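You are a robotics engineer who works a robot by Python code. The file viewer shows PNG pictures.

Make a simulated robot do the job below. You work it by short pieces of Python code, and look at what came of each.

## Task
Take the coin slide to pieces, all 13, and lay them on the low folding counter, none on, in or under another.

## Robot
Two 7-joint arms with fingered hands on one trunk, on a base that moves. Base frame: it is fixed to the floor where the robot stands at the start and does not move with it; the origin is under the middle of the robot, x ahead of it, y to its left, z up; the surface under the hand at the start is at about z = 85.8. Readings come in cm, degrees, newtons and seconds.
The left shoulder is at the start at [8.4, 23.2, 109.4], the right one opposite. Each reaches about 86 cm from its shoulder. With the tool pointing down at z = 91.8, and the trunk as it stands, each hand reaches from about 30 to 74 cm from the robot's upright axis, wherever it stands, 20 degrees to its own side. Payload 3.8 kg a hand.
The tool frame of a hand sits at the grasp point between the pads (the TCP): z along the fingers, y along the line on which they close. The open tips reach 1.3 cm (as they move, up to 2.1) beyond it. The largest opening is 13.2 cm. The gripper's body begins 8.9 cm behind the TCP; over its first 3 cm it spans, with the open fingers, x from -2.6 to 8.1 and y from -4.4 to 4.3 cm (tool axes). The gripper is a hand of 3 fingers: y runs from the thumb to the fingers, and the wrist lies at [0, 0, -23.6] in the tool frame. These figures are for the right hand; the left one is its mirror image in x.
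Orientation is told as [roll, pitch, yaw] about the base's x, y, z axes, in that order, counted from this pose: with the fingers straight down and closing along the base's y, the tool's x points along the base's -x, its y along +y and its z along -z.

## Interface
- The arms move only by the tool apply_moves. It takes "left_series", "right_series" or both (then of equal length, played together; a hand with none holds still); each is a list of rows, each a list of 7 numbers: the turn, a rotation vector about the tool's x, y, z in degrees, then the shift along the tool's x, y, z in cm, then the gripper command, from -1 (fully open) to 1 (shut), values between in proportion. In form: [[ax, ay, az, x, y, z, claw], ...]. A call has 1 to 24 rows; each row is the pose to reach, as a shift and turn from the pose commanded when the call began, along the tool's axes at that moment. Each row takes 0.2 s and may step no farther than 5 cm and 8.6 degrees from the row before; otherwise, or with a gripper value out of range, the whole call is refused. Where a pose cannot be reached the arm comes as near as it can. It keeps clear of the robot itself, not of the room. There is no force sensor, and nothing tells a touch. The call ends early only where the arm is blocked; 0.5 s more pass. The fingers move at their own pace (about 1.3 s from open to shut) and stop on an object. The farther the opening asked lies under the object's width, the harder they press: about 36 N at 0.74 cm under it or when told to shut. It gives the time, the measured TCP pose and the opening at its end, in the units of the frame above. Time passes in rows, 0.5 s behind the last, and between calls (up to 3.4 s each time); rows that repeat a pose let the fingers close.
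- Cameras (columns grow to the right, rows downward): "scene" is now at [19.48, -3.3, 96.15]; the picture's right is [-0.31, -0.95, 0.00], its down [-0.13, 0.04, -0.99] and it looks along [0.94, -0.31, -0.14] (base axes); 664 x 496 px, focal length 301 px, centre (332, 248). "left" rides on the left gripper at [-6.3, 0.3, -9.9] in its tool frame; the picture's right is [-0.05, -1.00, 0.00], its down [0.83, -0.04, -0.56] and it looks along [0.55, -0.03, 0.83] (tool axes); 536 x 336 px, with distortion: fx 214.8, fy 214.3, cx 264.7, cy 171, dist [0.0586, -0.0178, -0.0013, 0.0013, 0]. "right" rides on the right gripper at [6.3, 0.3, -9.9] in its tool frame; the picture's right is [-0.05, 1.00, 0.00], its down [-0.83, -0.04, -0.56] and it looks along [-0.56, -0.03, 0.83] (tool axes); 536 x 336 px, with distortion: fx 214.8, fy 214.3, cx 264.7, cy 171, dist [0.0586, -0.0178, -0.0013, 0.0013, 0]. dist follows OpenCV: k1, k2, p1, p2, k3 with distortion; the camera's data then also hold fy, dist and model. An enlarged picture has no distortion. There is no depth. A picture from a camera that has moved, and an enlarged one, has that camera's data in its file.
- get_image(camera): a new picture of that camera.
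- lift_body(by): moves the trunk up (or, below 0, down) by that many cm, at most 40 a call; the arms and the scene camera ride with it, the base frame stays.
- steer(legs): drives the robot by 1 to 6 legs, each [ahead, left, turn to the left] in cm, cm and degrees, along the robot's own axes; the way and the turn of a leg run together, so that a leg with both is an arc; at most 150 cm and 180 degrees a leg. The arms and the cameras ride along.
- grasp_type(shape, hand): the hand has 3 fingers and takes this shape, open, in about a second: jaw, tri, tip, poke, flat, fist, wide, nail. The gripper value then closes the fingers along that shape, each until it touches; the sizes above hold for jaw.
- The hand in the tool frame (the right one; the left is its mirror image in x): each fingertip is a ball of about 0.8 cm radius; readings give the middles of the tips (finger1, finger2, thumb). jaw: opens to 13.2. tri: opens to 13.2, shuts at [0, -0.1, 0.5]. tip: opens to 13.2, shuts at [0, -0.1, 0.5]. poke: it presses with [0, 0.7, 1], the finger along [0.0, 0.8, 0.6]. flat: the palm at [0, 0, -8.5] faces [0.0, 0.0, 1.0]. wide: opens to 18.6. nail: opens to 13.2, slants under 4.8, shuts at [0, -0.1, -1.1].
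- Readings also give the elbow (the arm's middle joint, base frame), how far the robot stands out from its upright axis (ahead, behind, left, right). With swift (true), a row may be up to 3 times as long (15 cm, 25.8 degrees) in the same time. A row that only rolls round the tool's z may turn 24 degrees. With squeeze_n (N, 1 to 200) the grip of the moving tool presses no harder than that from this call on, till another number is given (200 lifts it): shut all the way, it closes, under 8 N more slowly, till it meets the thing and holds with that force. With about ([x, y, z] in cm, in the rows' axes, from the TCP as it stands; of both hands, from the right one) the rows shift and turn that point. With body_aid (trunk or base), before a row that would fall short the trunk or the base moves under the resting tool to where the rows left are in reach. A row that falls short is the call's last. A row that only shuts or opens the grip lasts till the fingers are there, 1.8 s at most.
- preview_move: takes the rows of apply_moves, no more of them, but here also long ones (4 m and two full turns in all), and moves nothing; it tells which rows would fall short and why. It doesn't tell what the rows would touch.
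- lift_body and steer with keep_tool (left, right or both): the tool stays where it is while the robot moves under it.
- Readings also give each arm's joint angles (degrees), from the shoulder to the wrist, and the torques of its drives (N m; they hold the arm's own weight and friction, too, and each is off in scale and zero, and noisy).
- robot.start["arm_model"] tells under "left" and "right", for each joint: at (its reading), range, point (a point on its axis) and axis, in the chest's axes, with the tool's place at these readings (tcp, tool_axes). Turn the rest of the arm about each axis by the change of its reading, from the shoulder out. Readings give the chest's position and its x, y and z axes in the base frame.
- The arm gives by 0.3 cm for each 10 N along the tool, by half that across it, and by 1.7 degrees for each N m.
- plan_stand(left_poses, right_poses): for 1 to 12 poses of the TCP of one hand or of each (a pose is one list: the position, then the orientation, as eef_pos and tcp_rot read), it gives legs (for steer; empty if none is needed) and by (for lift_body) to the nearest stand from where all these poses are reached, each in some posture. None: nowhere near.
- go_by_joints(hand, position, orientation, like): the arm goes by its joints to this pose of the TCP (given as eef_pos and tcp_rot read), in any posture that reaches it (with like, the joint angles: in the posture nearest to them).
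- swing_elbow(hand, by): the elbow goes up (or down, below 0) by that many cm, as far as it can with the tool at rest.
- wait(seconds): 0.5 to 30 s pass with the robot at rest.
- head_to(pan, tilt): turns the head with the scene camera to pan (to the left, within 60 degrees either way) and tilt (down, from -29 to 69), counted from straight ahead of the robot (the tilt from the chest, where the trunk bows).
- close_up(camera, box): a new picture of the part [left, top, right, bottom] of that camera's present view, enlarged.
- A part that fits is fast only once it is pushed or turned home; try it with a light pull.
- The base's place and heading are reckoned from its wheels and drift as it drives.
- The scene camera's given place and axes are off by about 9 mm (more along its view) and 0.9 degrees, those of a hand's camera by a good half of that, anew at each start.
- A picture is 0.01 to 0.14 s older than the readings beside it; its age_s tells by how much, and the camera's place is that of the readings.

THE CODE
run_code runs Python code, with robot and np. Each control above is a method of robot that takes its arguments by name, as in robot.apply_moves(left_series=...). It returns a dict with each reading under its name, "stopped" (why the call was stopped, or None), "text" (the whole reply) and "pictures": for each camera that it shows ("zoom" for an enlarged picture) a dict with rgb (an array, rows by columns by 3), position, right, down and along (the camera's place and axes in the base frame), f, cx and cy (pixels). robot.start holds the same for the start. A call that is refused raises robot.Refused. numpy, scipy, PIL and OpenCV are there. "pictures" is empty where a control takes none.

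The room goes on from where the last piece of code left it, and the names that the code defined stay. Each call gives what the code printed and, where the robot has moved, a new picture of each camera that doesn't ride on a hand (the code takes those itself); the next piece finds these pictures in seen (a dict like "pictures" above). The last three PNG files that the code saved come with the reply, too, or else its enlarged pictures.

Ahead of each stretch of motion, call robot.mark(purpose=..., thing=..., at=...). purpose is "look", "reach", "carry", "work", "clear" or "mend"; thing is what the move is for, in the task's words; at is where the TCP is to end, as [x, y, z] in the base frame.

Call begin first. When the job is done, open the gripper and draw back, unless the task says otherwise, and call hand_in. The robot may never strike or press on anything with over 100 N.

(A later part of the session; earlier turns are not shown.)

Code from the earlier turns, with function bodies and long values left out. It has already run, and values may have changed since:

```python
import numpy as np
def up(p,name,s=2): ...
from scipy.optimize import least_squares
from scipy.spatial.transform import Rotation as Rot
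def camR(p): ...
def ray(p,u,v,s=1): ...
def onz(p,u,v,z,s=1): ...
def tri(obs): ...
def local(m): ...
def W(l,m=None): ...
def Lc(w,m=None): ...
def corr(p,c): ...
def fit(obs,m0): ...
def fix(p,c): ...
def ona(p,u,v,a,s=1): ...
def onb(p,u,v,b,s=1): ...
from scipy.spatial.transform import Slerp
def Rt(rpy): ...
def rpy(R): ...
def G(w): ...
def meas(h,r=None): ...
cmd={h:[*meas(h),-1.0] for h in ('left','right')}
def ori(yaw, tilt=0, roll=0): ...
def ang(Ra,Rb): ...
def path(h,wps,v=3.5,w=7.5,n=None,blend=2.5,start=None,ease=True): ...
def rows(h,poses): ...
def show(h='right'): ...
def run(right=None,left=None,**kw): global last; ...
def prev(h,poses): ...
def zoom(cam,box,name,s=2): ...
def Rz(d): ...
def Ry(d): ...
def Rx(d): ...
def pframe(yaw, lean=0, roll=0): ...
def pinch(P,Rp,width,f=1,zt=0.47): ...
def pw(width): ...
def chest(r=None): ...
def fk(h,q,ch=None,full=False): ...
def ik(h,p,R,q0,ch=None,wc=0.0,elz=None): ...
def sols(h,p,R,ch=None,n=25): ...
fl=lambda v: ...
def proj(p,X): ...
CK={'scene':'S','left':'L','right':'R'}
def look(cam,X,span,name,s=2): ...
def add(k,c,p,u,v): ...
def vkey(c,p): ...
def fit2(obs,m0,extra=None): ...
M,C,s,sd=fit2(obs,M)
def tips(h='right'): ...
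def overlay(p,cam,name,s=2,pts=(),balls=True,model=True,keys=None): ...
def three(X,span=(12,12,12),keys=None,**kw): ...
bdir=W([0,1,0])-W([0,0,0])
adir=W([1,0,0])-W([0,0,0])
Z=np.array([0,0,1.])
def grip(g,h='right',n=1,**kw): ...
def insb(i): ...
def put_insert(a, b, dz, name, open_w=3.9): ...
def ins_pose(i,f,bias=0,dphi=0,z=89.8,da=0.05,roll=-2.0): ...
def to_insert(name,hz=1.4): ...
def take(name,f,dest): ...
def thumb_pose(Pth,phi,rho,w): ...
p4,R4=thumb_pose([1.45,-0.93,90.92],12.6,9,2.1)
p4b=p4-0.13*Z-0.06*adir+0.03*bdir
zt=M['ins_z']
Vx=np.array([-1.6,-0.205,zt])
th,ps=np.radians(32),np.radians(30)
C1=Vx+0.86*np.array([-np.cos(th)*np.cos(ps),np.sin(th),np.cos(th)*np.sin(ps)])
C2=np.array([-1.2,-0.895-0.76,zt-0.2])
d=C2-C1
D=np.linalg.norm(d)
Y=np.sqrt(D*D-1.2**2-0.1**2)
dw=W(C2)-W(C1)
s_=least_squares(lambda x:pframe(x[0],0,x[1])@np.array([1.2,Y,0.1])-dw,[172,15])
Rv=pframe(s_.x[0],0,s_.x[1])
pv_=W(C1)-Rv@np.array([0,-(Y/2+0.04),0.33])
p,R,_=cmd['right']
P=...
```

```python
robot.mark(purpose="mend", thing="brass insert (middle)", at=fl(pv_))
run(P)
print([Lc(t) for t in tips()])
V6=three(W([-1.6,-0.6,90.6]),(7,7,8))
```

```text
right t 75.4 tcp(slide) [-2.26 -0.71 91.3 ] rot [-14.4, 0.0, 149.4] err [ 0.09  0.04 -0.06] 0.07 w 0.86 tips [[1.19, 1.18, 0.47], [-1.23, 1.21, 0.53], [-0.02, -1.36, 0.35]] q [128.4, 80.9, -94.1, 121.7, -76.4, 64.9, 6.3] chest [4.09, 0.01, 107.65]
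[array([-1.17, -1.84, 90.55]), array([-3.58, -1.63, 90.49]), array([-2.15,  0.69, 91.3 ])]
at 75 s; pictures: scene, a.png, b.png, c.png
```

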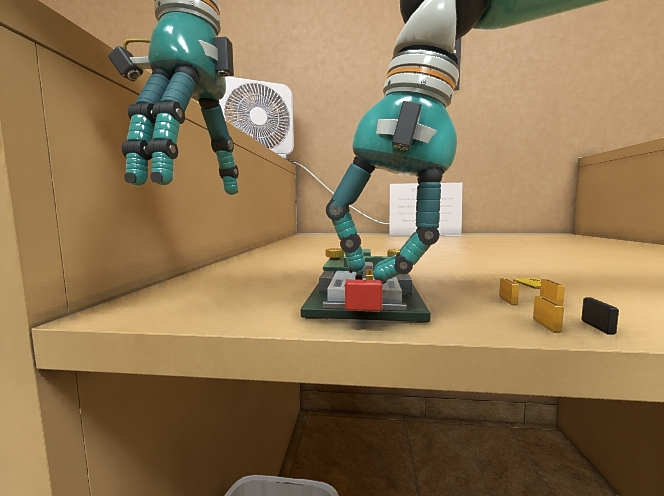

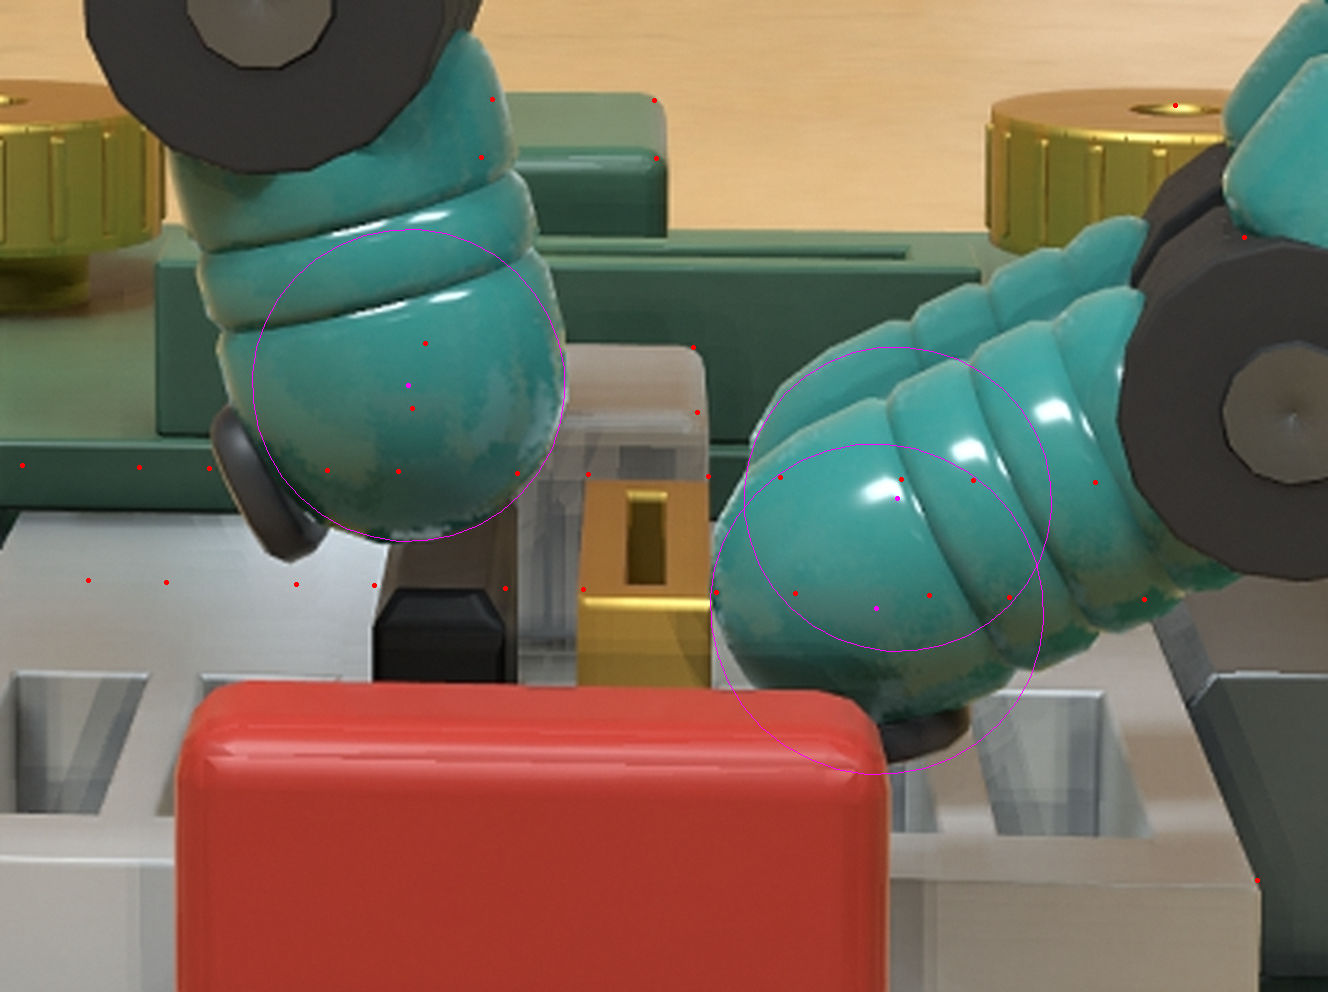

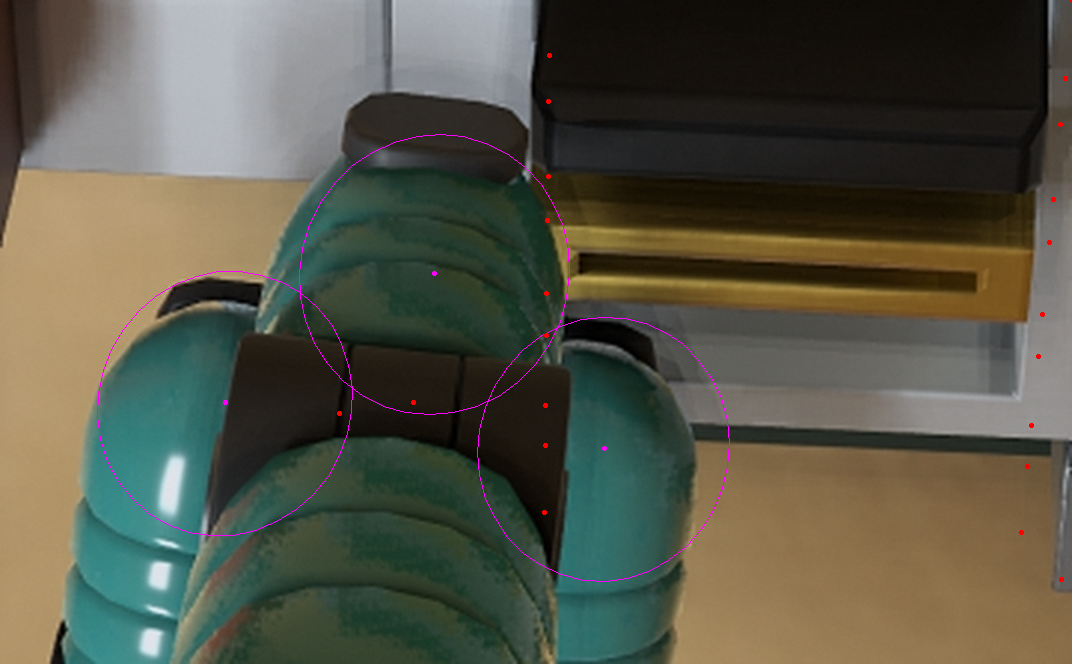

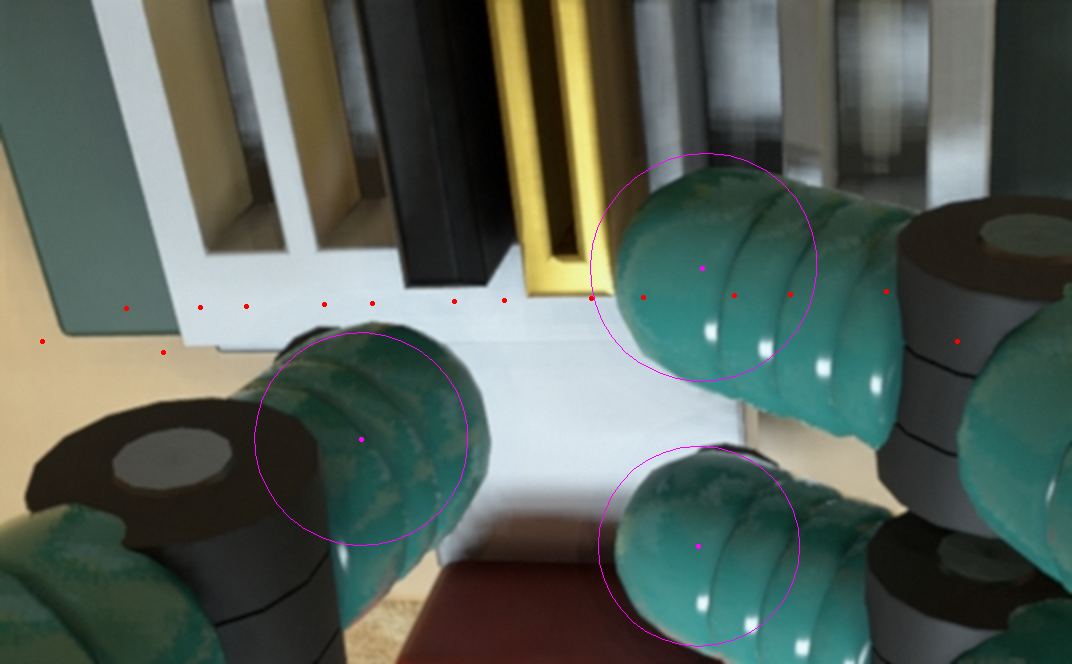

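```python
pv2=pv_+0.8*Z-0.88*Z-0.13*adir
run([[pv2+0.55*Z,Rv,G(0.9)],[pv2+0.2*Z,Rv,G(0.7)],[pv2,Rv,G(0.5)],[pv2,Rv,G(0.3)],[pv2,Rv,G(0.07)],[pv2,Rv,G(0.07)]],squeeze_n=6)
print([Lc(t) for t in tips()])
V6=three(W([-1.6,-0.6,90.2]),(6,7,7))
```

```text
right t 77.6 tcp(slide) [-2.4 -0.7 90.5] rot [-14.4, 0.0, 149.4] err [0.09 0.05 0.02] 0.07 w 0.0 tips [[1.16, 0.71, 0.52], [-1.18, 0.56, 0.35], [-0.02, -0.53, 0.28]] q [127.5, 80.7, -94.4, 122.3, -77.7, 64.0, 7.1] chest [4.08, -0.0, 107.65]
[array([-1.29, -1.36, 89.82]), array([-3.62, -1.04, 90.02]), array([-2.37, -0.11, 90.36])]
at 78 s; pictures: scene, a.png, b.png, c.png
```

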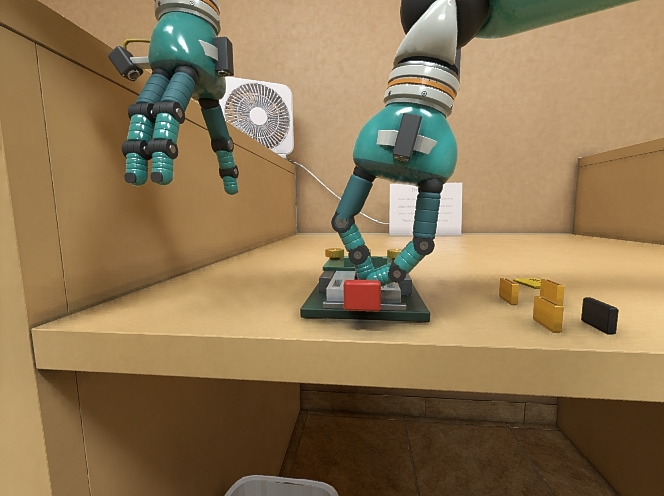

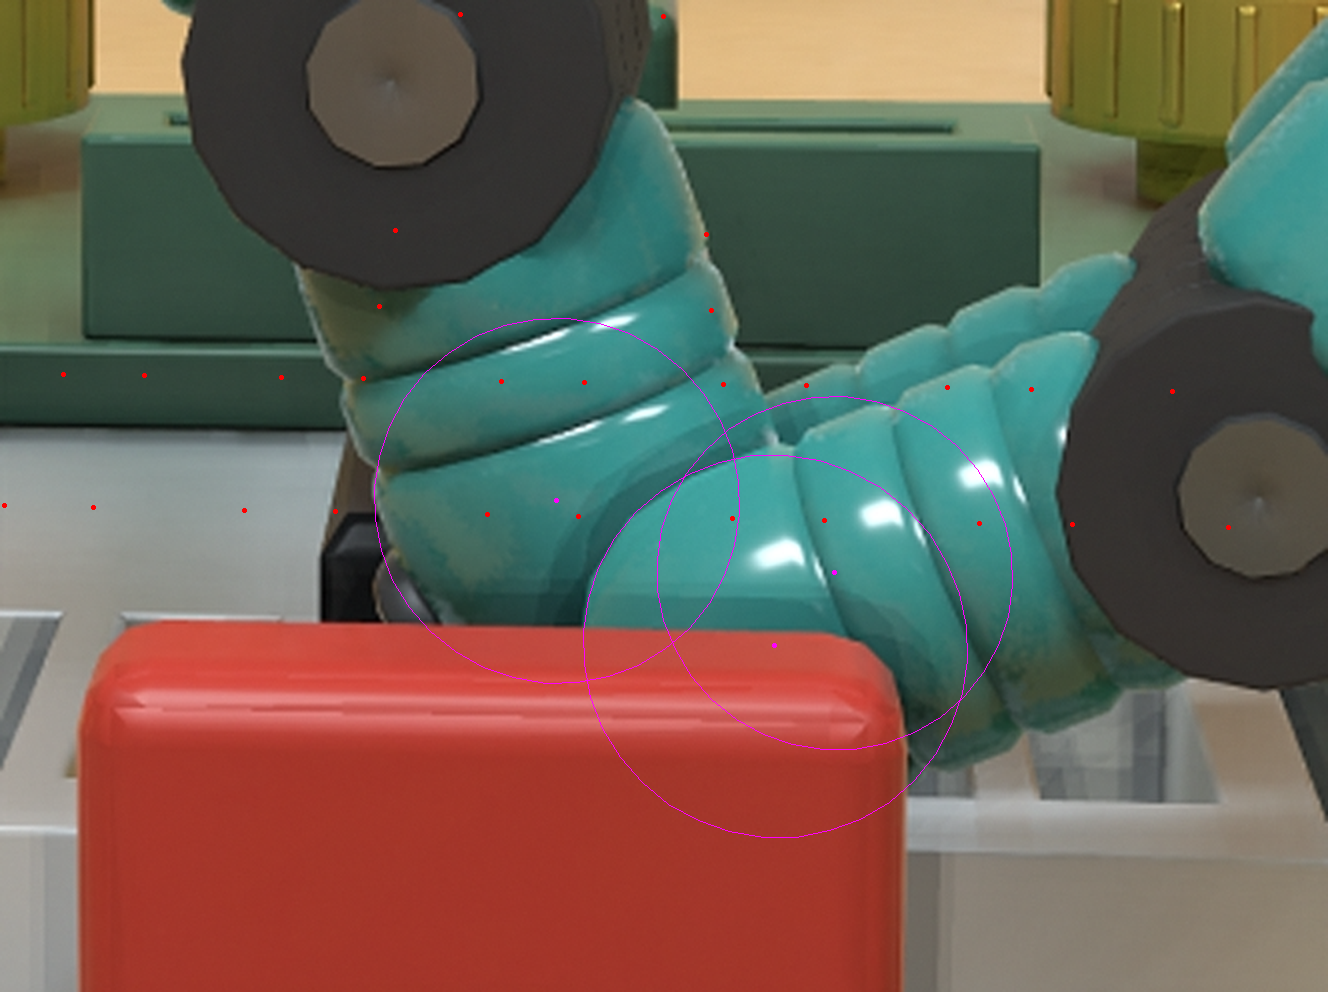

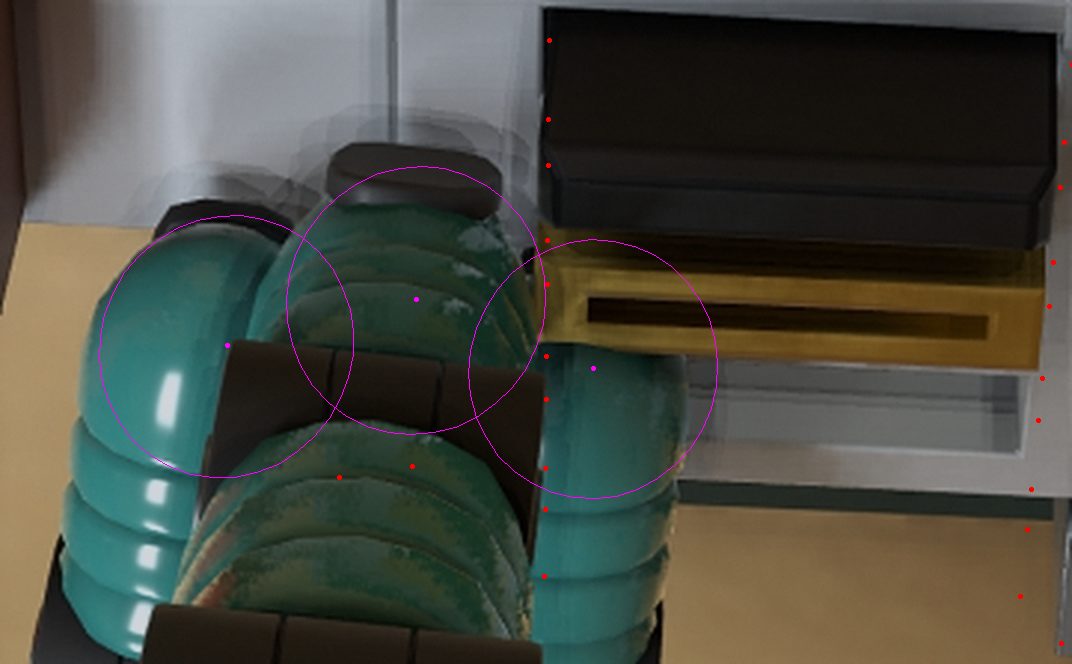

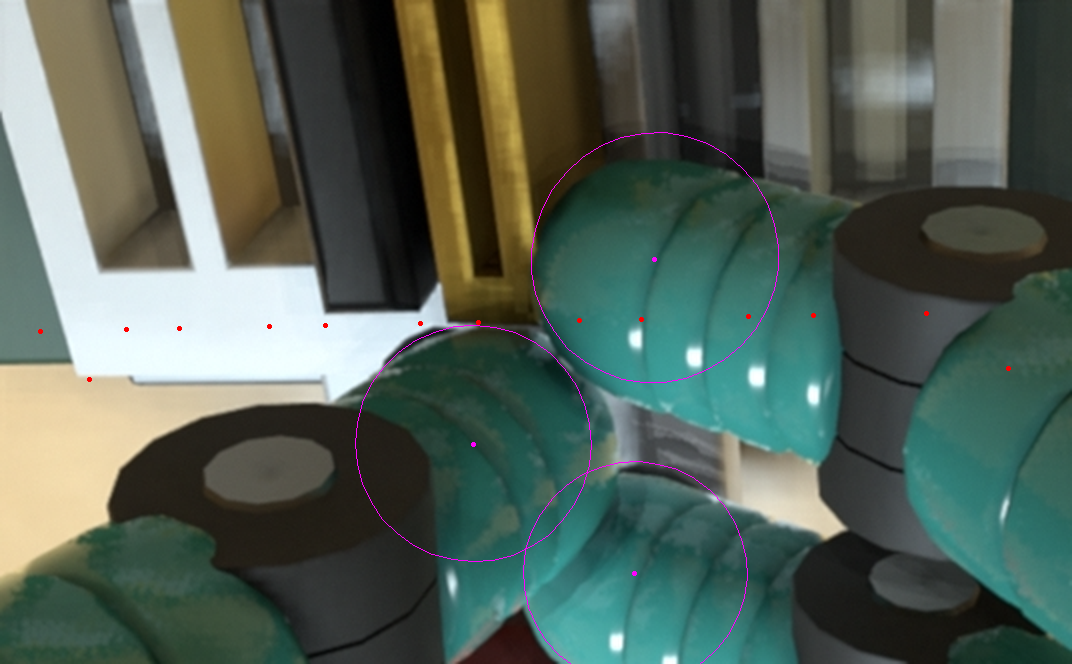

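```python
RF=pframe(180,0,-1.5)
pF=W([-0.15,0.0,89.86])-RF@np.array([0,-0.03,0.42])
robot.mark(purpose="mend", thing="the two middle inserts", at=fl(pF))
p,R,_=cmd['right']
P=[[p,R,G(0.7)],[p+0.3*Z,R,G(1.0)]]
P+=path('right',[(p+1.1*Z,Slerp([0,1],Rot.from_matrix([R,RF]))(0.25).as_matrix(),G(1.8)),(pF+1.5*Z,RF,G(2.5)),(pF+0.2*Z,RF,G(2.4))],v=1.0,w=5,blend=0.5,start=P[-1])
run(P)
print([Lc(t) for t in tips()])
V6=three(W([-0.5,0,90.0]),(7,7,8))
```

```text
right t 80.2 tcp(slide) [-0.25  0.   90.41] rot [1.4, -0.3, 154.4] err [-0.08  0.06 -0.07] 0.4 w 2.37 tips [[1.16, 1.93, 0.48], [-1.18, 1.97, 0.61], [0.02, -2.09, 0.41]] q [130.3, 67.3, -96.9, 107.2, -72.6, 79.0, -0.8] chest [4.02, -0.02, 107.67]
[array([ 0.9 , -1.94, 89.97]), array([-1.44, -1.98, 89.85]), array([-0.22,  2.08, 89.95])]
at 80 s; pictures: scene, a.png, b.png, c.png
```

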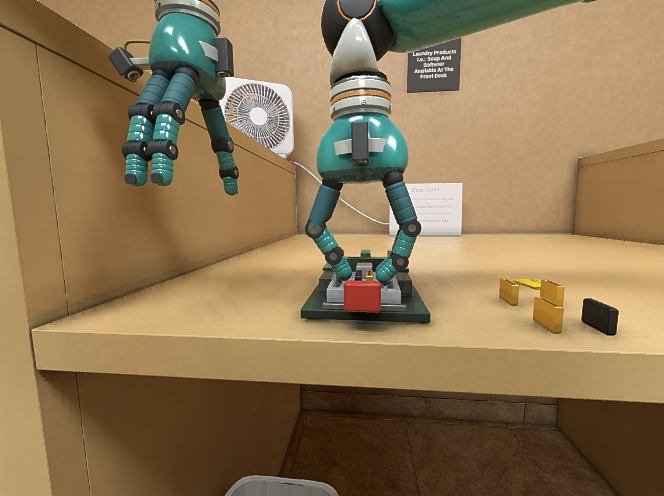

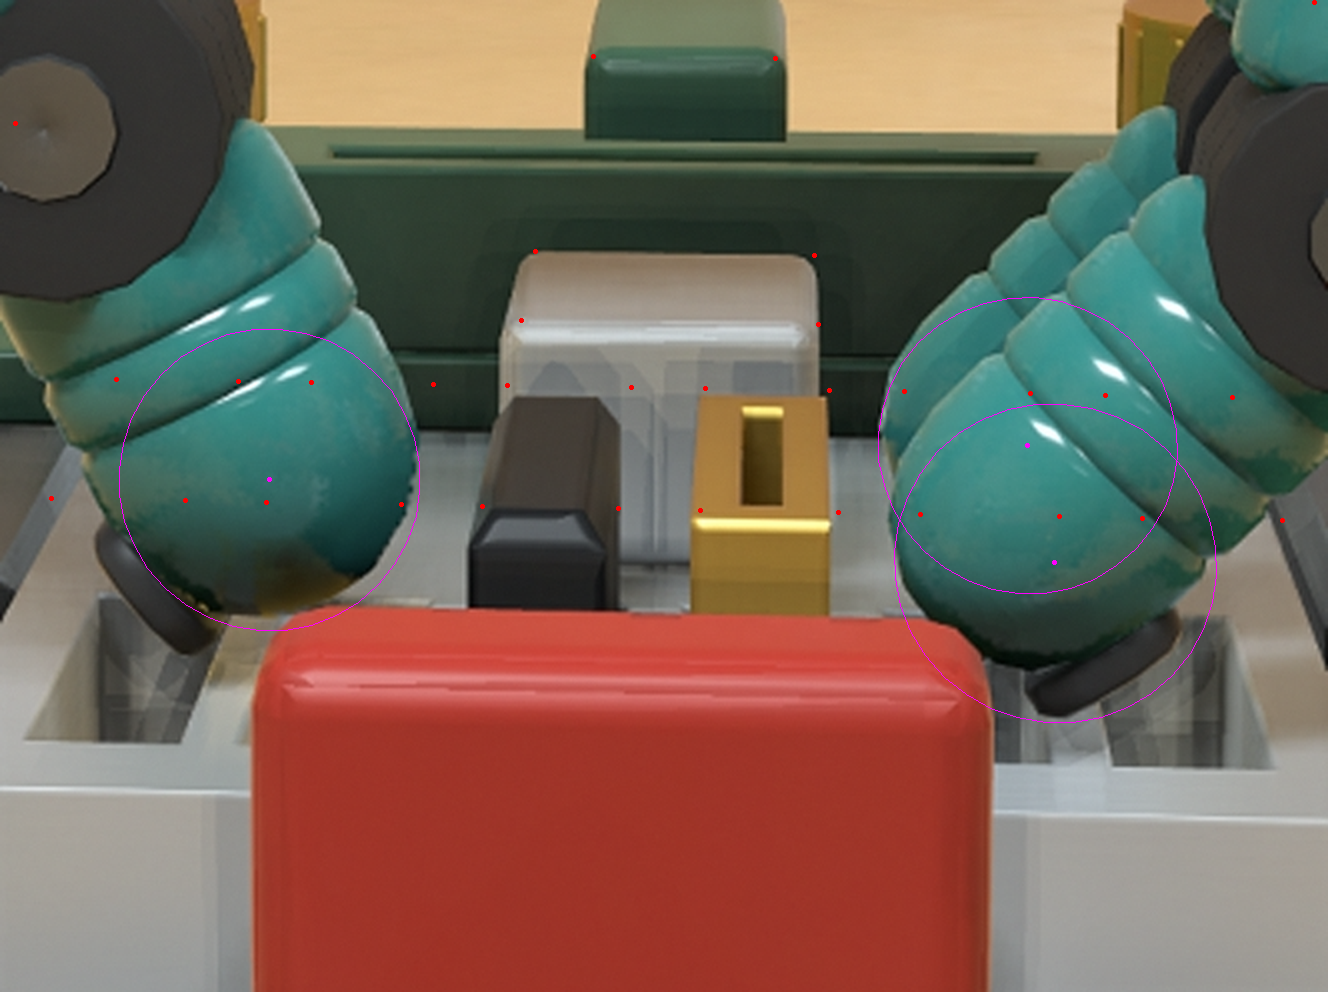

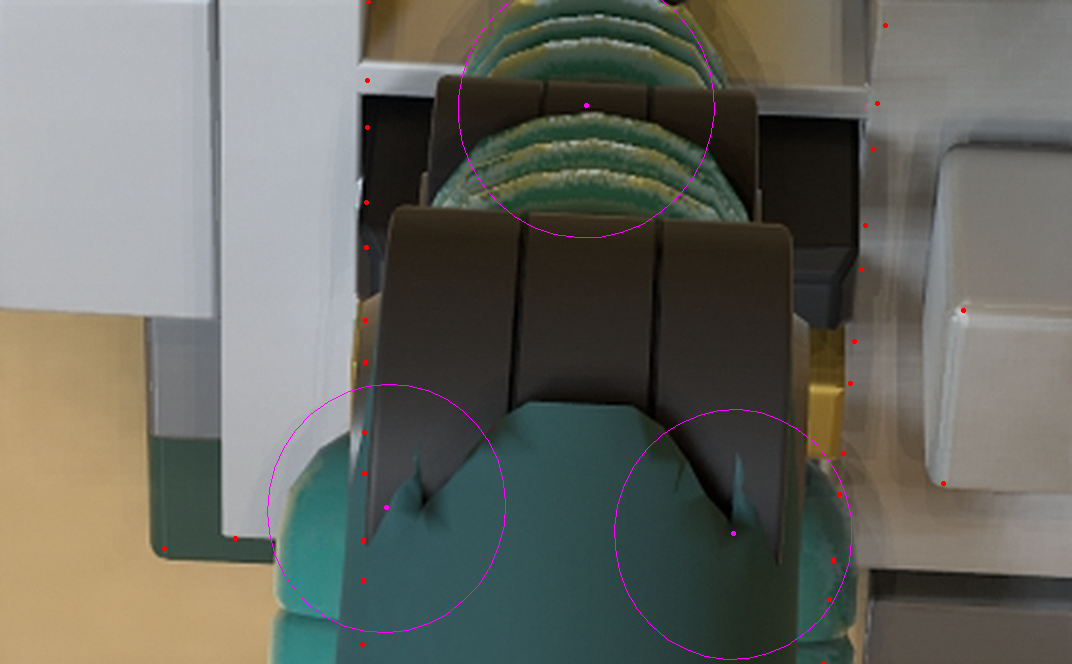

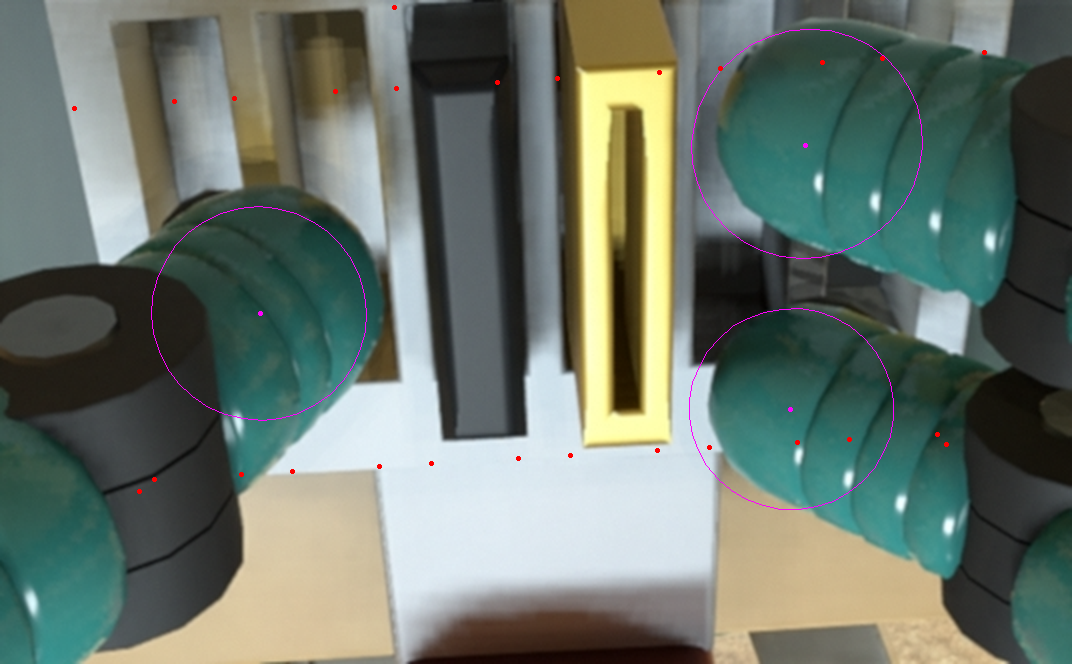

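```python
pF2=pF-0.04*Z+0.1*adir+0.03*bdir
run([[pF2+0.1*Z,RF,G(2.0)],[pF2,RF,G(1.6)],[pF2,RF,G(0.8)],[pF2,RF,G(0.8)],[pF2,RF,G(0.8)]],squeeze_n=3)
print([Lc(t) for t in tips()])
Va=look('scene',W([-0.5,0,89.6]),9,'a.png')
run(path('right',[(pF2+0.7*Z,None,None)],v=0.25))
print([Lc(t) for t in tips()])
Vb=look('scene',W([-0.5,0,89.6]),9,'b.png')
Vc=look('right',W([0,0,90.2]),8,'c.png')
```

```text
right t 86.3 tcp(slide) [ 0.01  0.05 90.24] rot [1.4, -0.3, 154.4] err [ 0.06  0.01 -0.  ] 0.4 w 1.5 tips [[1.2, 1.43, 0.48], [-1.2, 1.59, 0.47], [-0.04, -1.48, 0.39]] q [130.0, 67.2, -96.9, 107.1, -72.8, 78.8, -0.9] chest [4.02, -0.02, 107.67]
[array([ 1.2 , -1.4 , 89.79]), array([-1.2 , -1.55, 89.82]), array([-0.03,  1.52, 89.81])]
right t 88.6 tcp(slide) [-0.06  0.04 90.86] rot [1.4, -0.3, 154.4] err [ 0.    0.03 -0.08] 0.4 w 1.28 tips [[1.22, 1.31, 0.47], [-1.18, 1.19, 0.52], [-0.02, -1.47, 0.26]] q [130.5, 67.4, -96.5, 107.0, -72.3, 79.6, -1.1] chest [4.01, -0.02, 107.67]
[array([ 1.15, -1.29, 90.42]), array([-1.25, -1.16, 90.38]), array([-0.07,  1.5 , 90.56])]
at 89 s; pictures: scene, a.png, b.png, c.png
```

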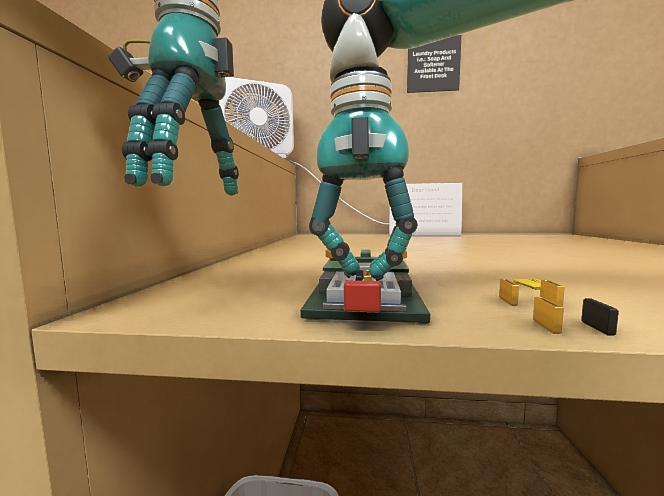

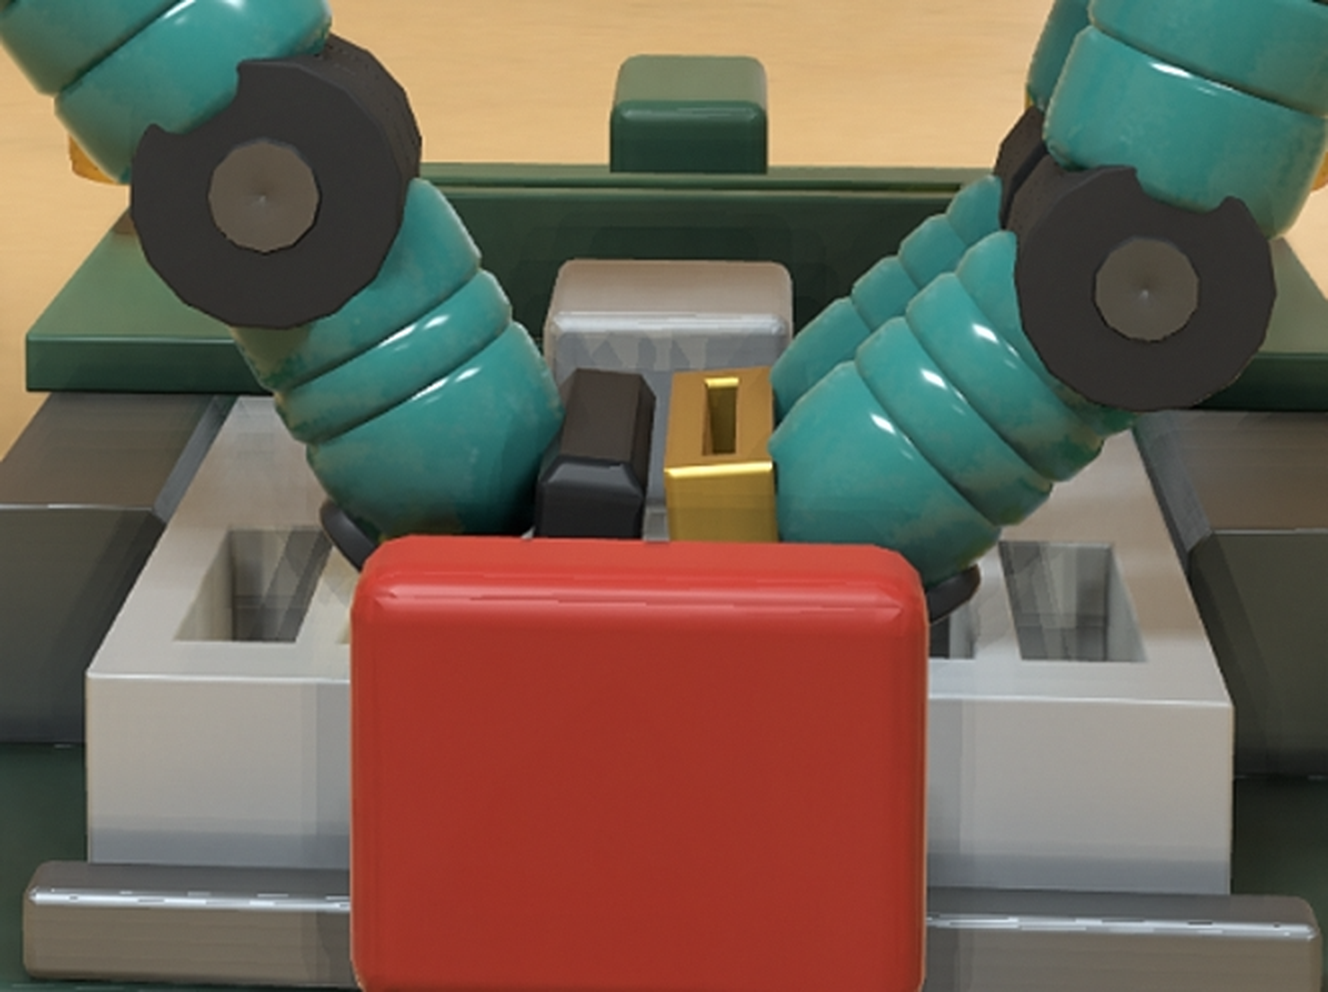

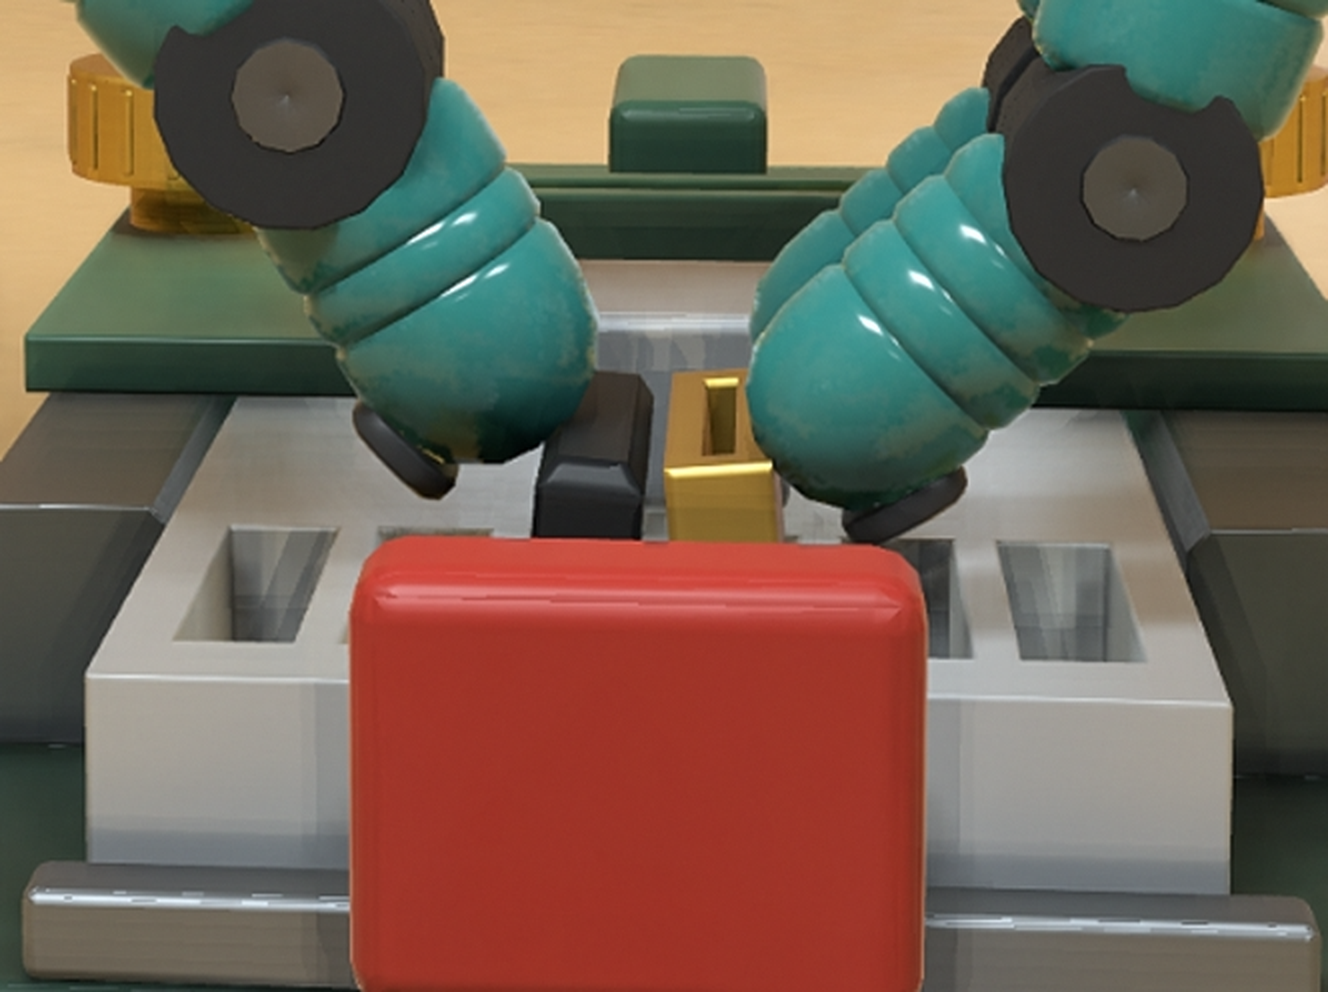

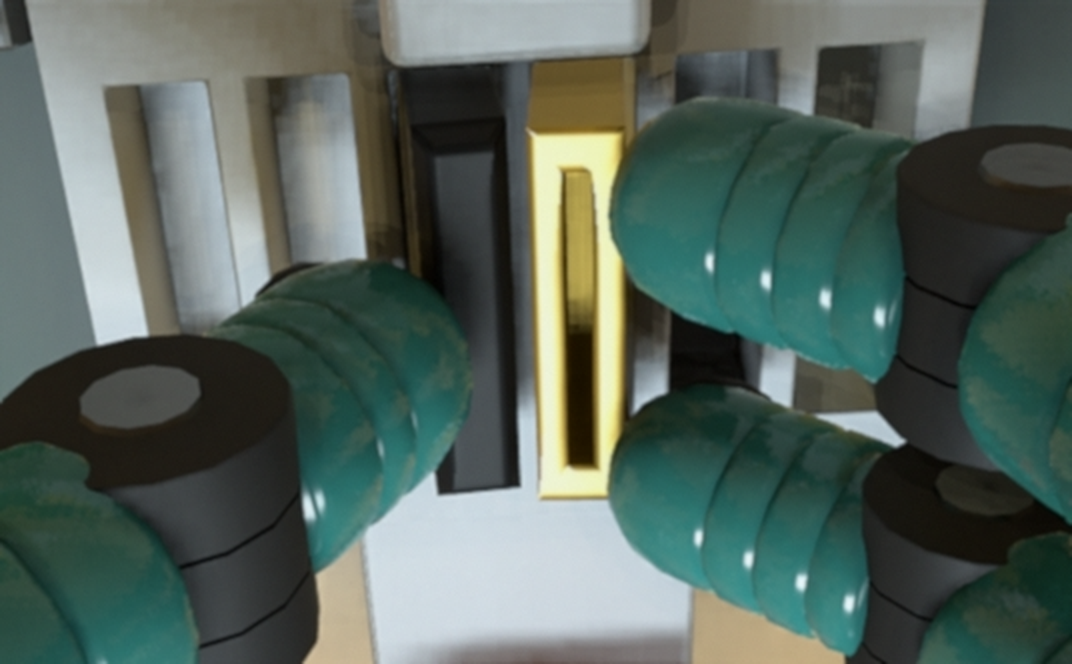

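```python
C1=np.array([-2.165,0.433,90.47]);C2=np.array([-1.25,-1.63,89.88])
d=C2-C1;D=np.linalg.norm(d);Y=np.sqrt(D*D-1.2**2-0.08**2);dw=W(C2)-W(C1)
s_=least_squares(lambda x:pframe(x[0],15,x[1])@np.array([1.2,Y,0.08])-dw,[172,5]);print(s_.x,s_.fun,Y)
Rv=pframe(s_.x[0],15,s_.x[1])
pv_=W(C1)-Rv@np.array([0,-(Y/2+0.05),0.28])-0.06*adir
print('tcp',Lc(pv_),[Lc(pv_+Rv@np.array(t)) for t in ([1.2,Y/2-0.05,0.36],[-1.2,Y/2-0.05,0.36],[0,-Y/2-0.05,0.28])])
robot.mark(purpose="mend", thing="brass insert (middle)", at=fl(pv_))
p,R,_=cmd['right']
P=[[p,R,G(2.0)]]
P+=path('right',[(p+0.9*Z-0.4*adir,Slerp([0,1],Rot.from_matrix([R,Rv]))(0.3).as_matrix(),G(2.0)),(pv_+1.3*Z-0.4*adir,Rv,G(0.8)),(pv_+0.3*Z-0.25*adir,Rv,G(0.8))],v=0.9,w=5,blend=0.5,start=P[-1])
run(P,squeeze_n=5)
print([Lc(t) for t in tips()])
V6=three(W([-1.6,-0.4,90.3]),(6,6,7))
```

```text
[175.21   6.02] [ 0.  0. -0.] 1.9987230923767307
tcp [-2.27 -0.64 90.63] [array([-1.31, -1.63, 89.88]), array([-3.62, -1.44, 90.5 ]), array([-2.23,  0.43, 90.47])]
right t 91.3 tcp(slide) [-2.37 -0.62 90.8 ] rot [-6.1, -14.9, 149.6] err [ 0.15 -0.05 -0.13] 0.3 w 0.86 tips [[1.12, 1.16, 0.56], [-1.22, 1.05, 0.47], [0.01, -1.12, 0.3]] q [124.5, 73.7, -92.5, 105.8, -59.7, 75.6, -5.7] chest [4.02, -0.02, 107.67]
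[array([-1.56, -1.79, 89.85]), array([-3.78, -1.5 , 90.55]), array([-2.3 ,  0.52, 90.62])]
at 91 s; pictures: scene, a.png, b.png, c.png
```

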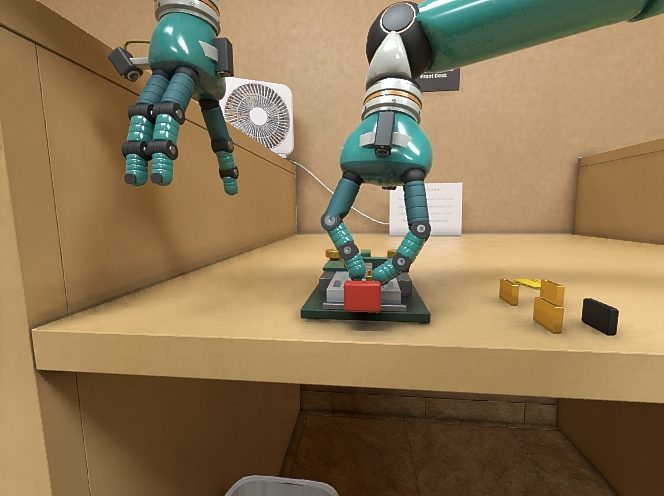

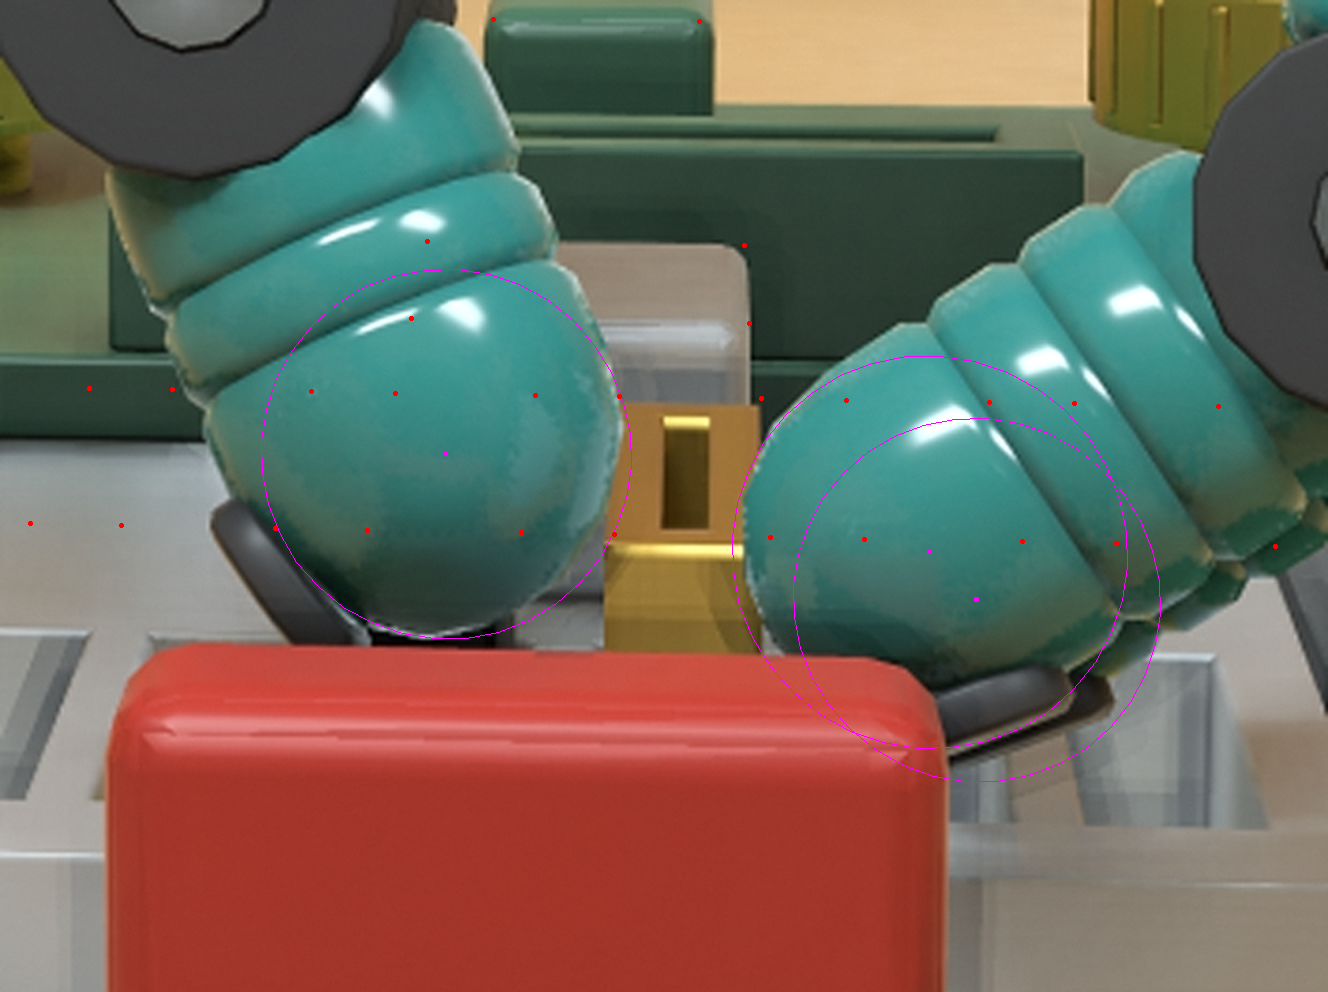

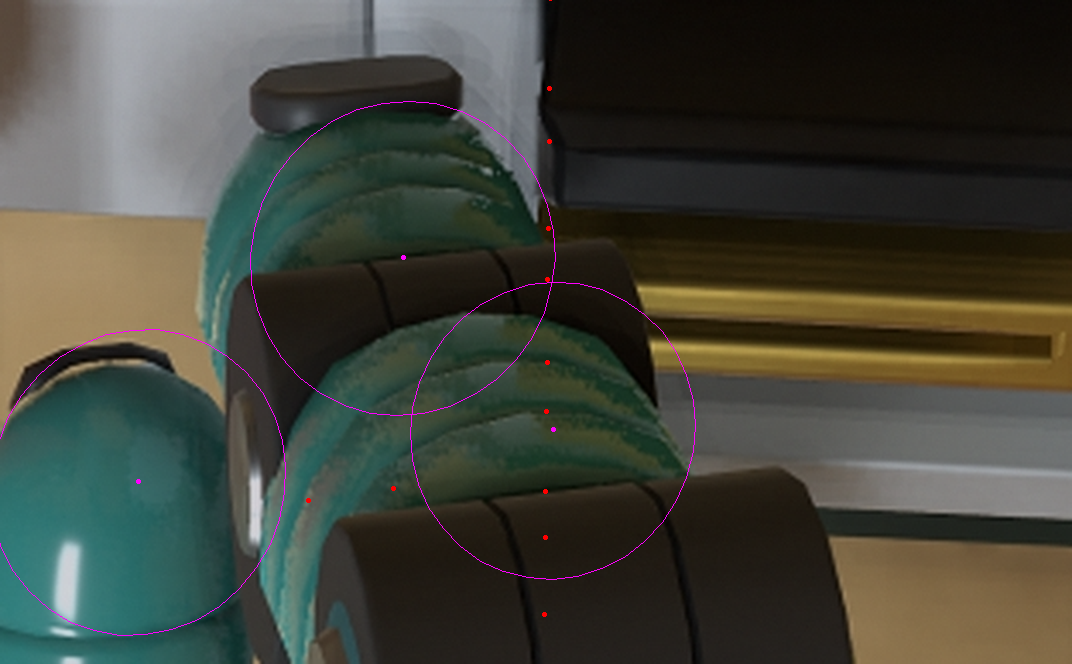

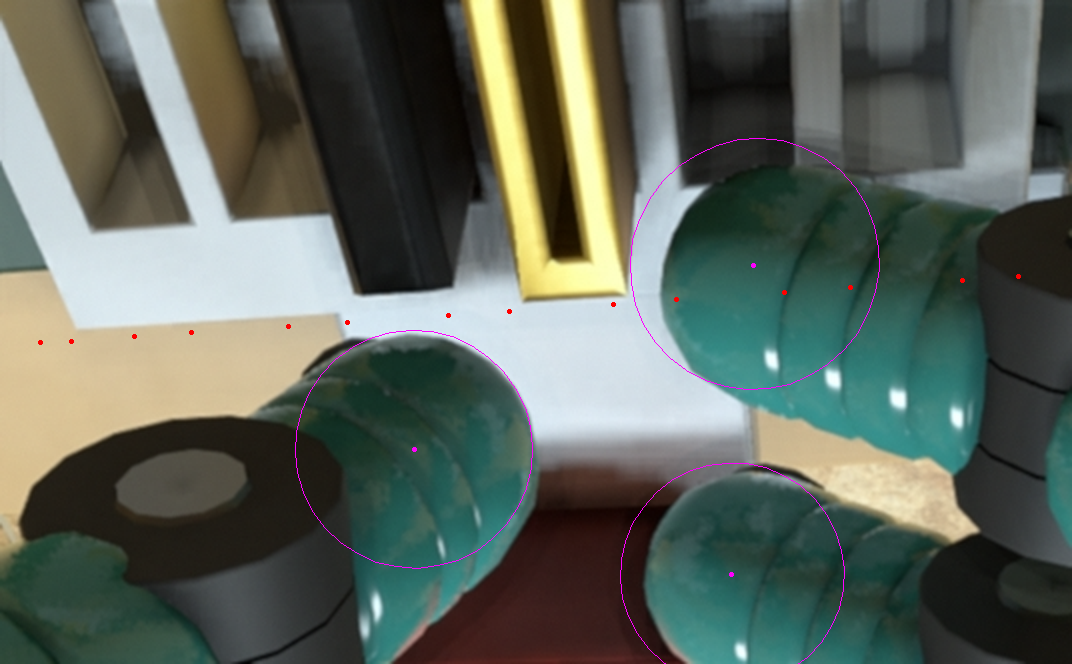

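```python
qs,ql,qr=[fix(V6[c],C[CK[c]]) for c in ('scene','left','right')]
Xv,r1=tri([(qs,607,546,2),(qr,524,299,2)]);Xt,r2=tri([(qs,428,441,2),(qr,413,459,2)])
print(Lc(Xv),r1,Lc(Xt),r2,'thumb-vertex',Lc(Xt)-Lc(Xv))
print('left cam a: vertex',onb(ql,538,280,-0.16,2),'thumb',onb(ql,365,250,0.6,2),'nail',onb(ql,356,80,1.2,2))
print('scene b,z: vertex',ona(qs,607,546,-1.63,2),'thumb',ona(qs,428,441,-2.45,2),'finger2',ona(qs,743+175,513,-3.8,2))
Xo=onz(qr,627,293,90.12,2);Xf=onz(qr,663+112,283,90.1,2);print('outer corner',Lc(Xo),'finger1',Lc(Xf))
print('black front',Lc(onz(qr,452,287,89.94,2)),Lc(onz(qr,524,299,90.12,2)))
```

```text
[-1.55 -0.24 90.05] [0.07 0.07] [-2.34  0.57 90.68] [0.03 0.03] thumb-vertex [-0.79  0.8   0.63]
left cam a: vertex [-1.63 -0.16 90.17] thumb [-2.5   0.6  90.65] nail [-2.61  1.2  90.03]
scene b,z: vertex [-1.63 -0.17 90.08] thumb [-2.45  0.59 90.71] finger2 [-3.8  -1.45 90.72]
outer corner [-1.49 -0.99 90.12] finger1 [-1.51 -1.93 90.1 ]
black front [-1.49  0.18 89.94] [-1.48 -0.32 90.12]
at 91 s; pictures: none, as the robot has not moved
```

```python
pv2=pv_+0.04*Z+0.10*adir
p=cmd['right'][0]
run([[(p+pv2)/2,Rv,G(0.8)],[pv2,Rv,G(0.8)],[pv2,Rv,G(0.8)],[pv2,Rv,G(0.4)]])
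print([Lc(t) for t in tips()])
V6=three(W([-1.6,-0.4,90.3]),(6,6,7))
```

```text
right t 92.7 tcp(slide) [-2.21 -0.6  90.73] rot [-6.1, -14.9, 149.6] err [-0.02  0.06  0.06] 0.3 w 0.62 tips [[1.14, 0.82, 0.38], [-1.2, 0.84, 0.38], [0.1, -0.85, 0.24]] q [124.1, 73.5, -92.5, 105.2, -59.8, 75.6, -6.2] chest [4.01, -0.02, 107.67]
[array([-1.3 , -1.45, 89.99]), array([-3.56, -1.28, 90.59]), array([-2.08,  0.27, 90.56])]
at 93 s; pictures: scene, a.png, b.png, c.png
```

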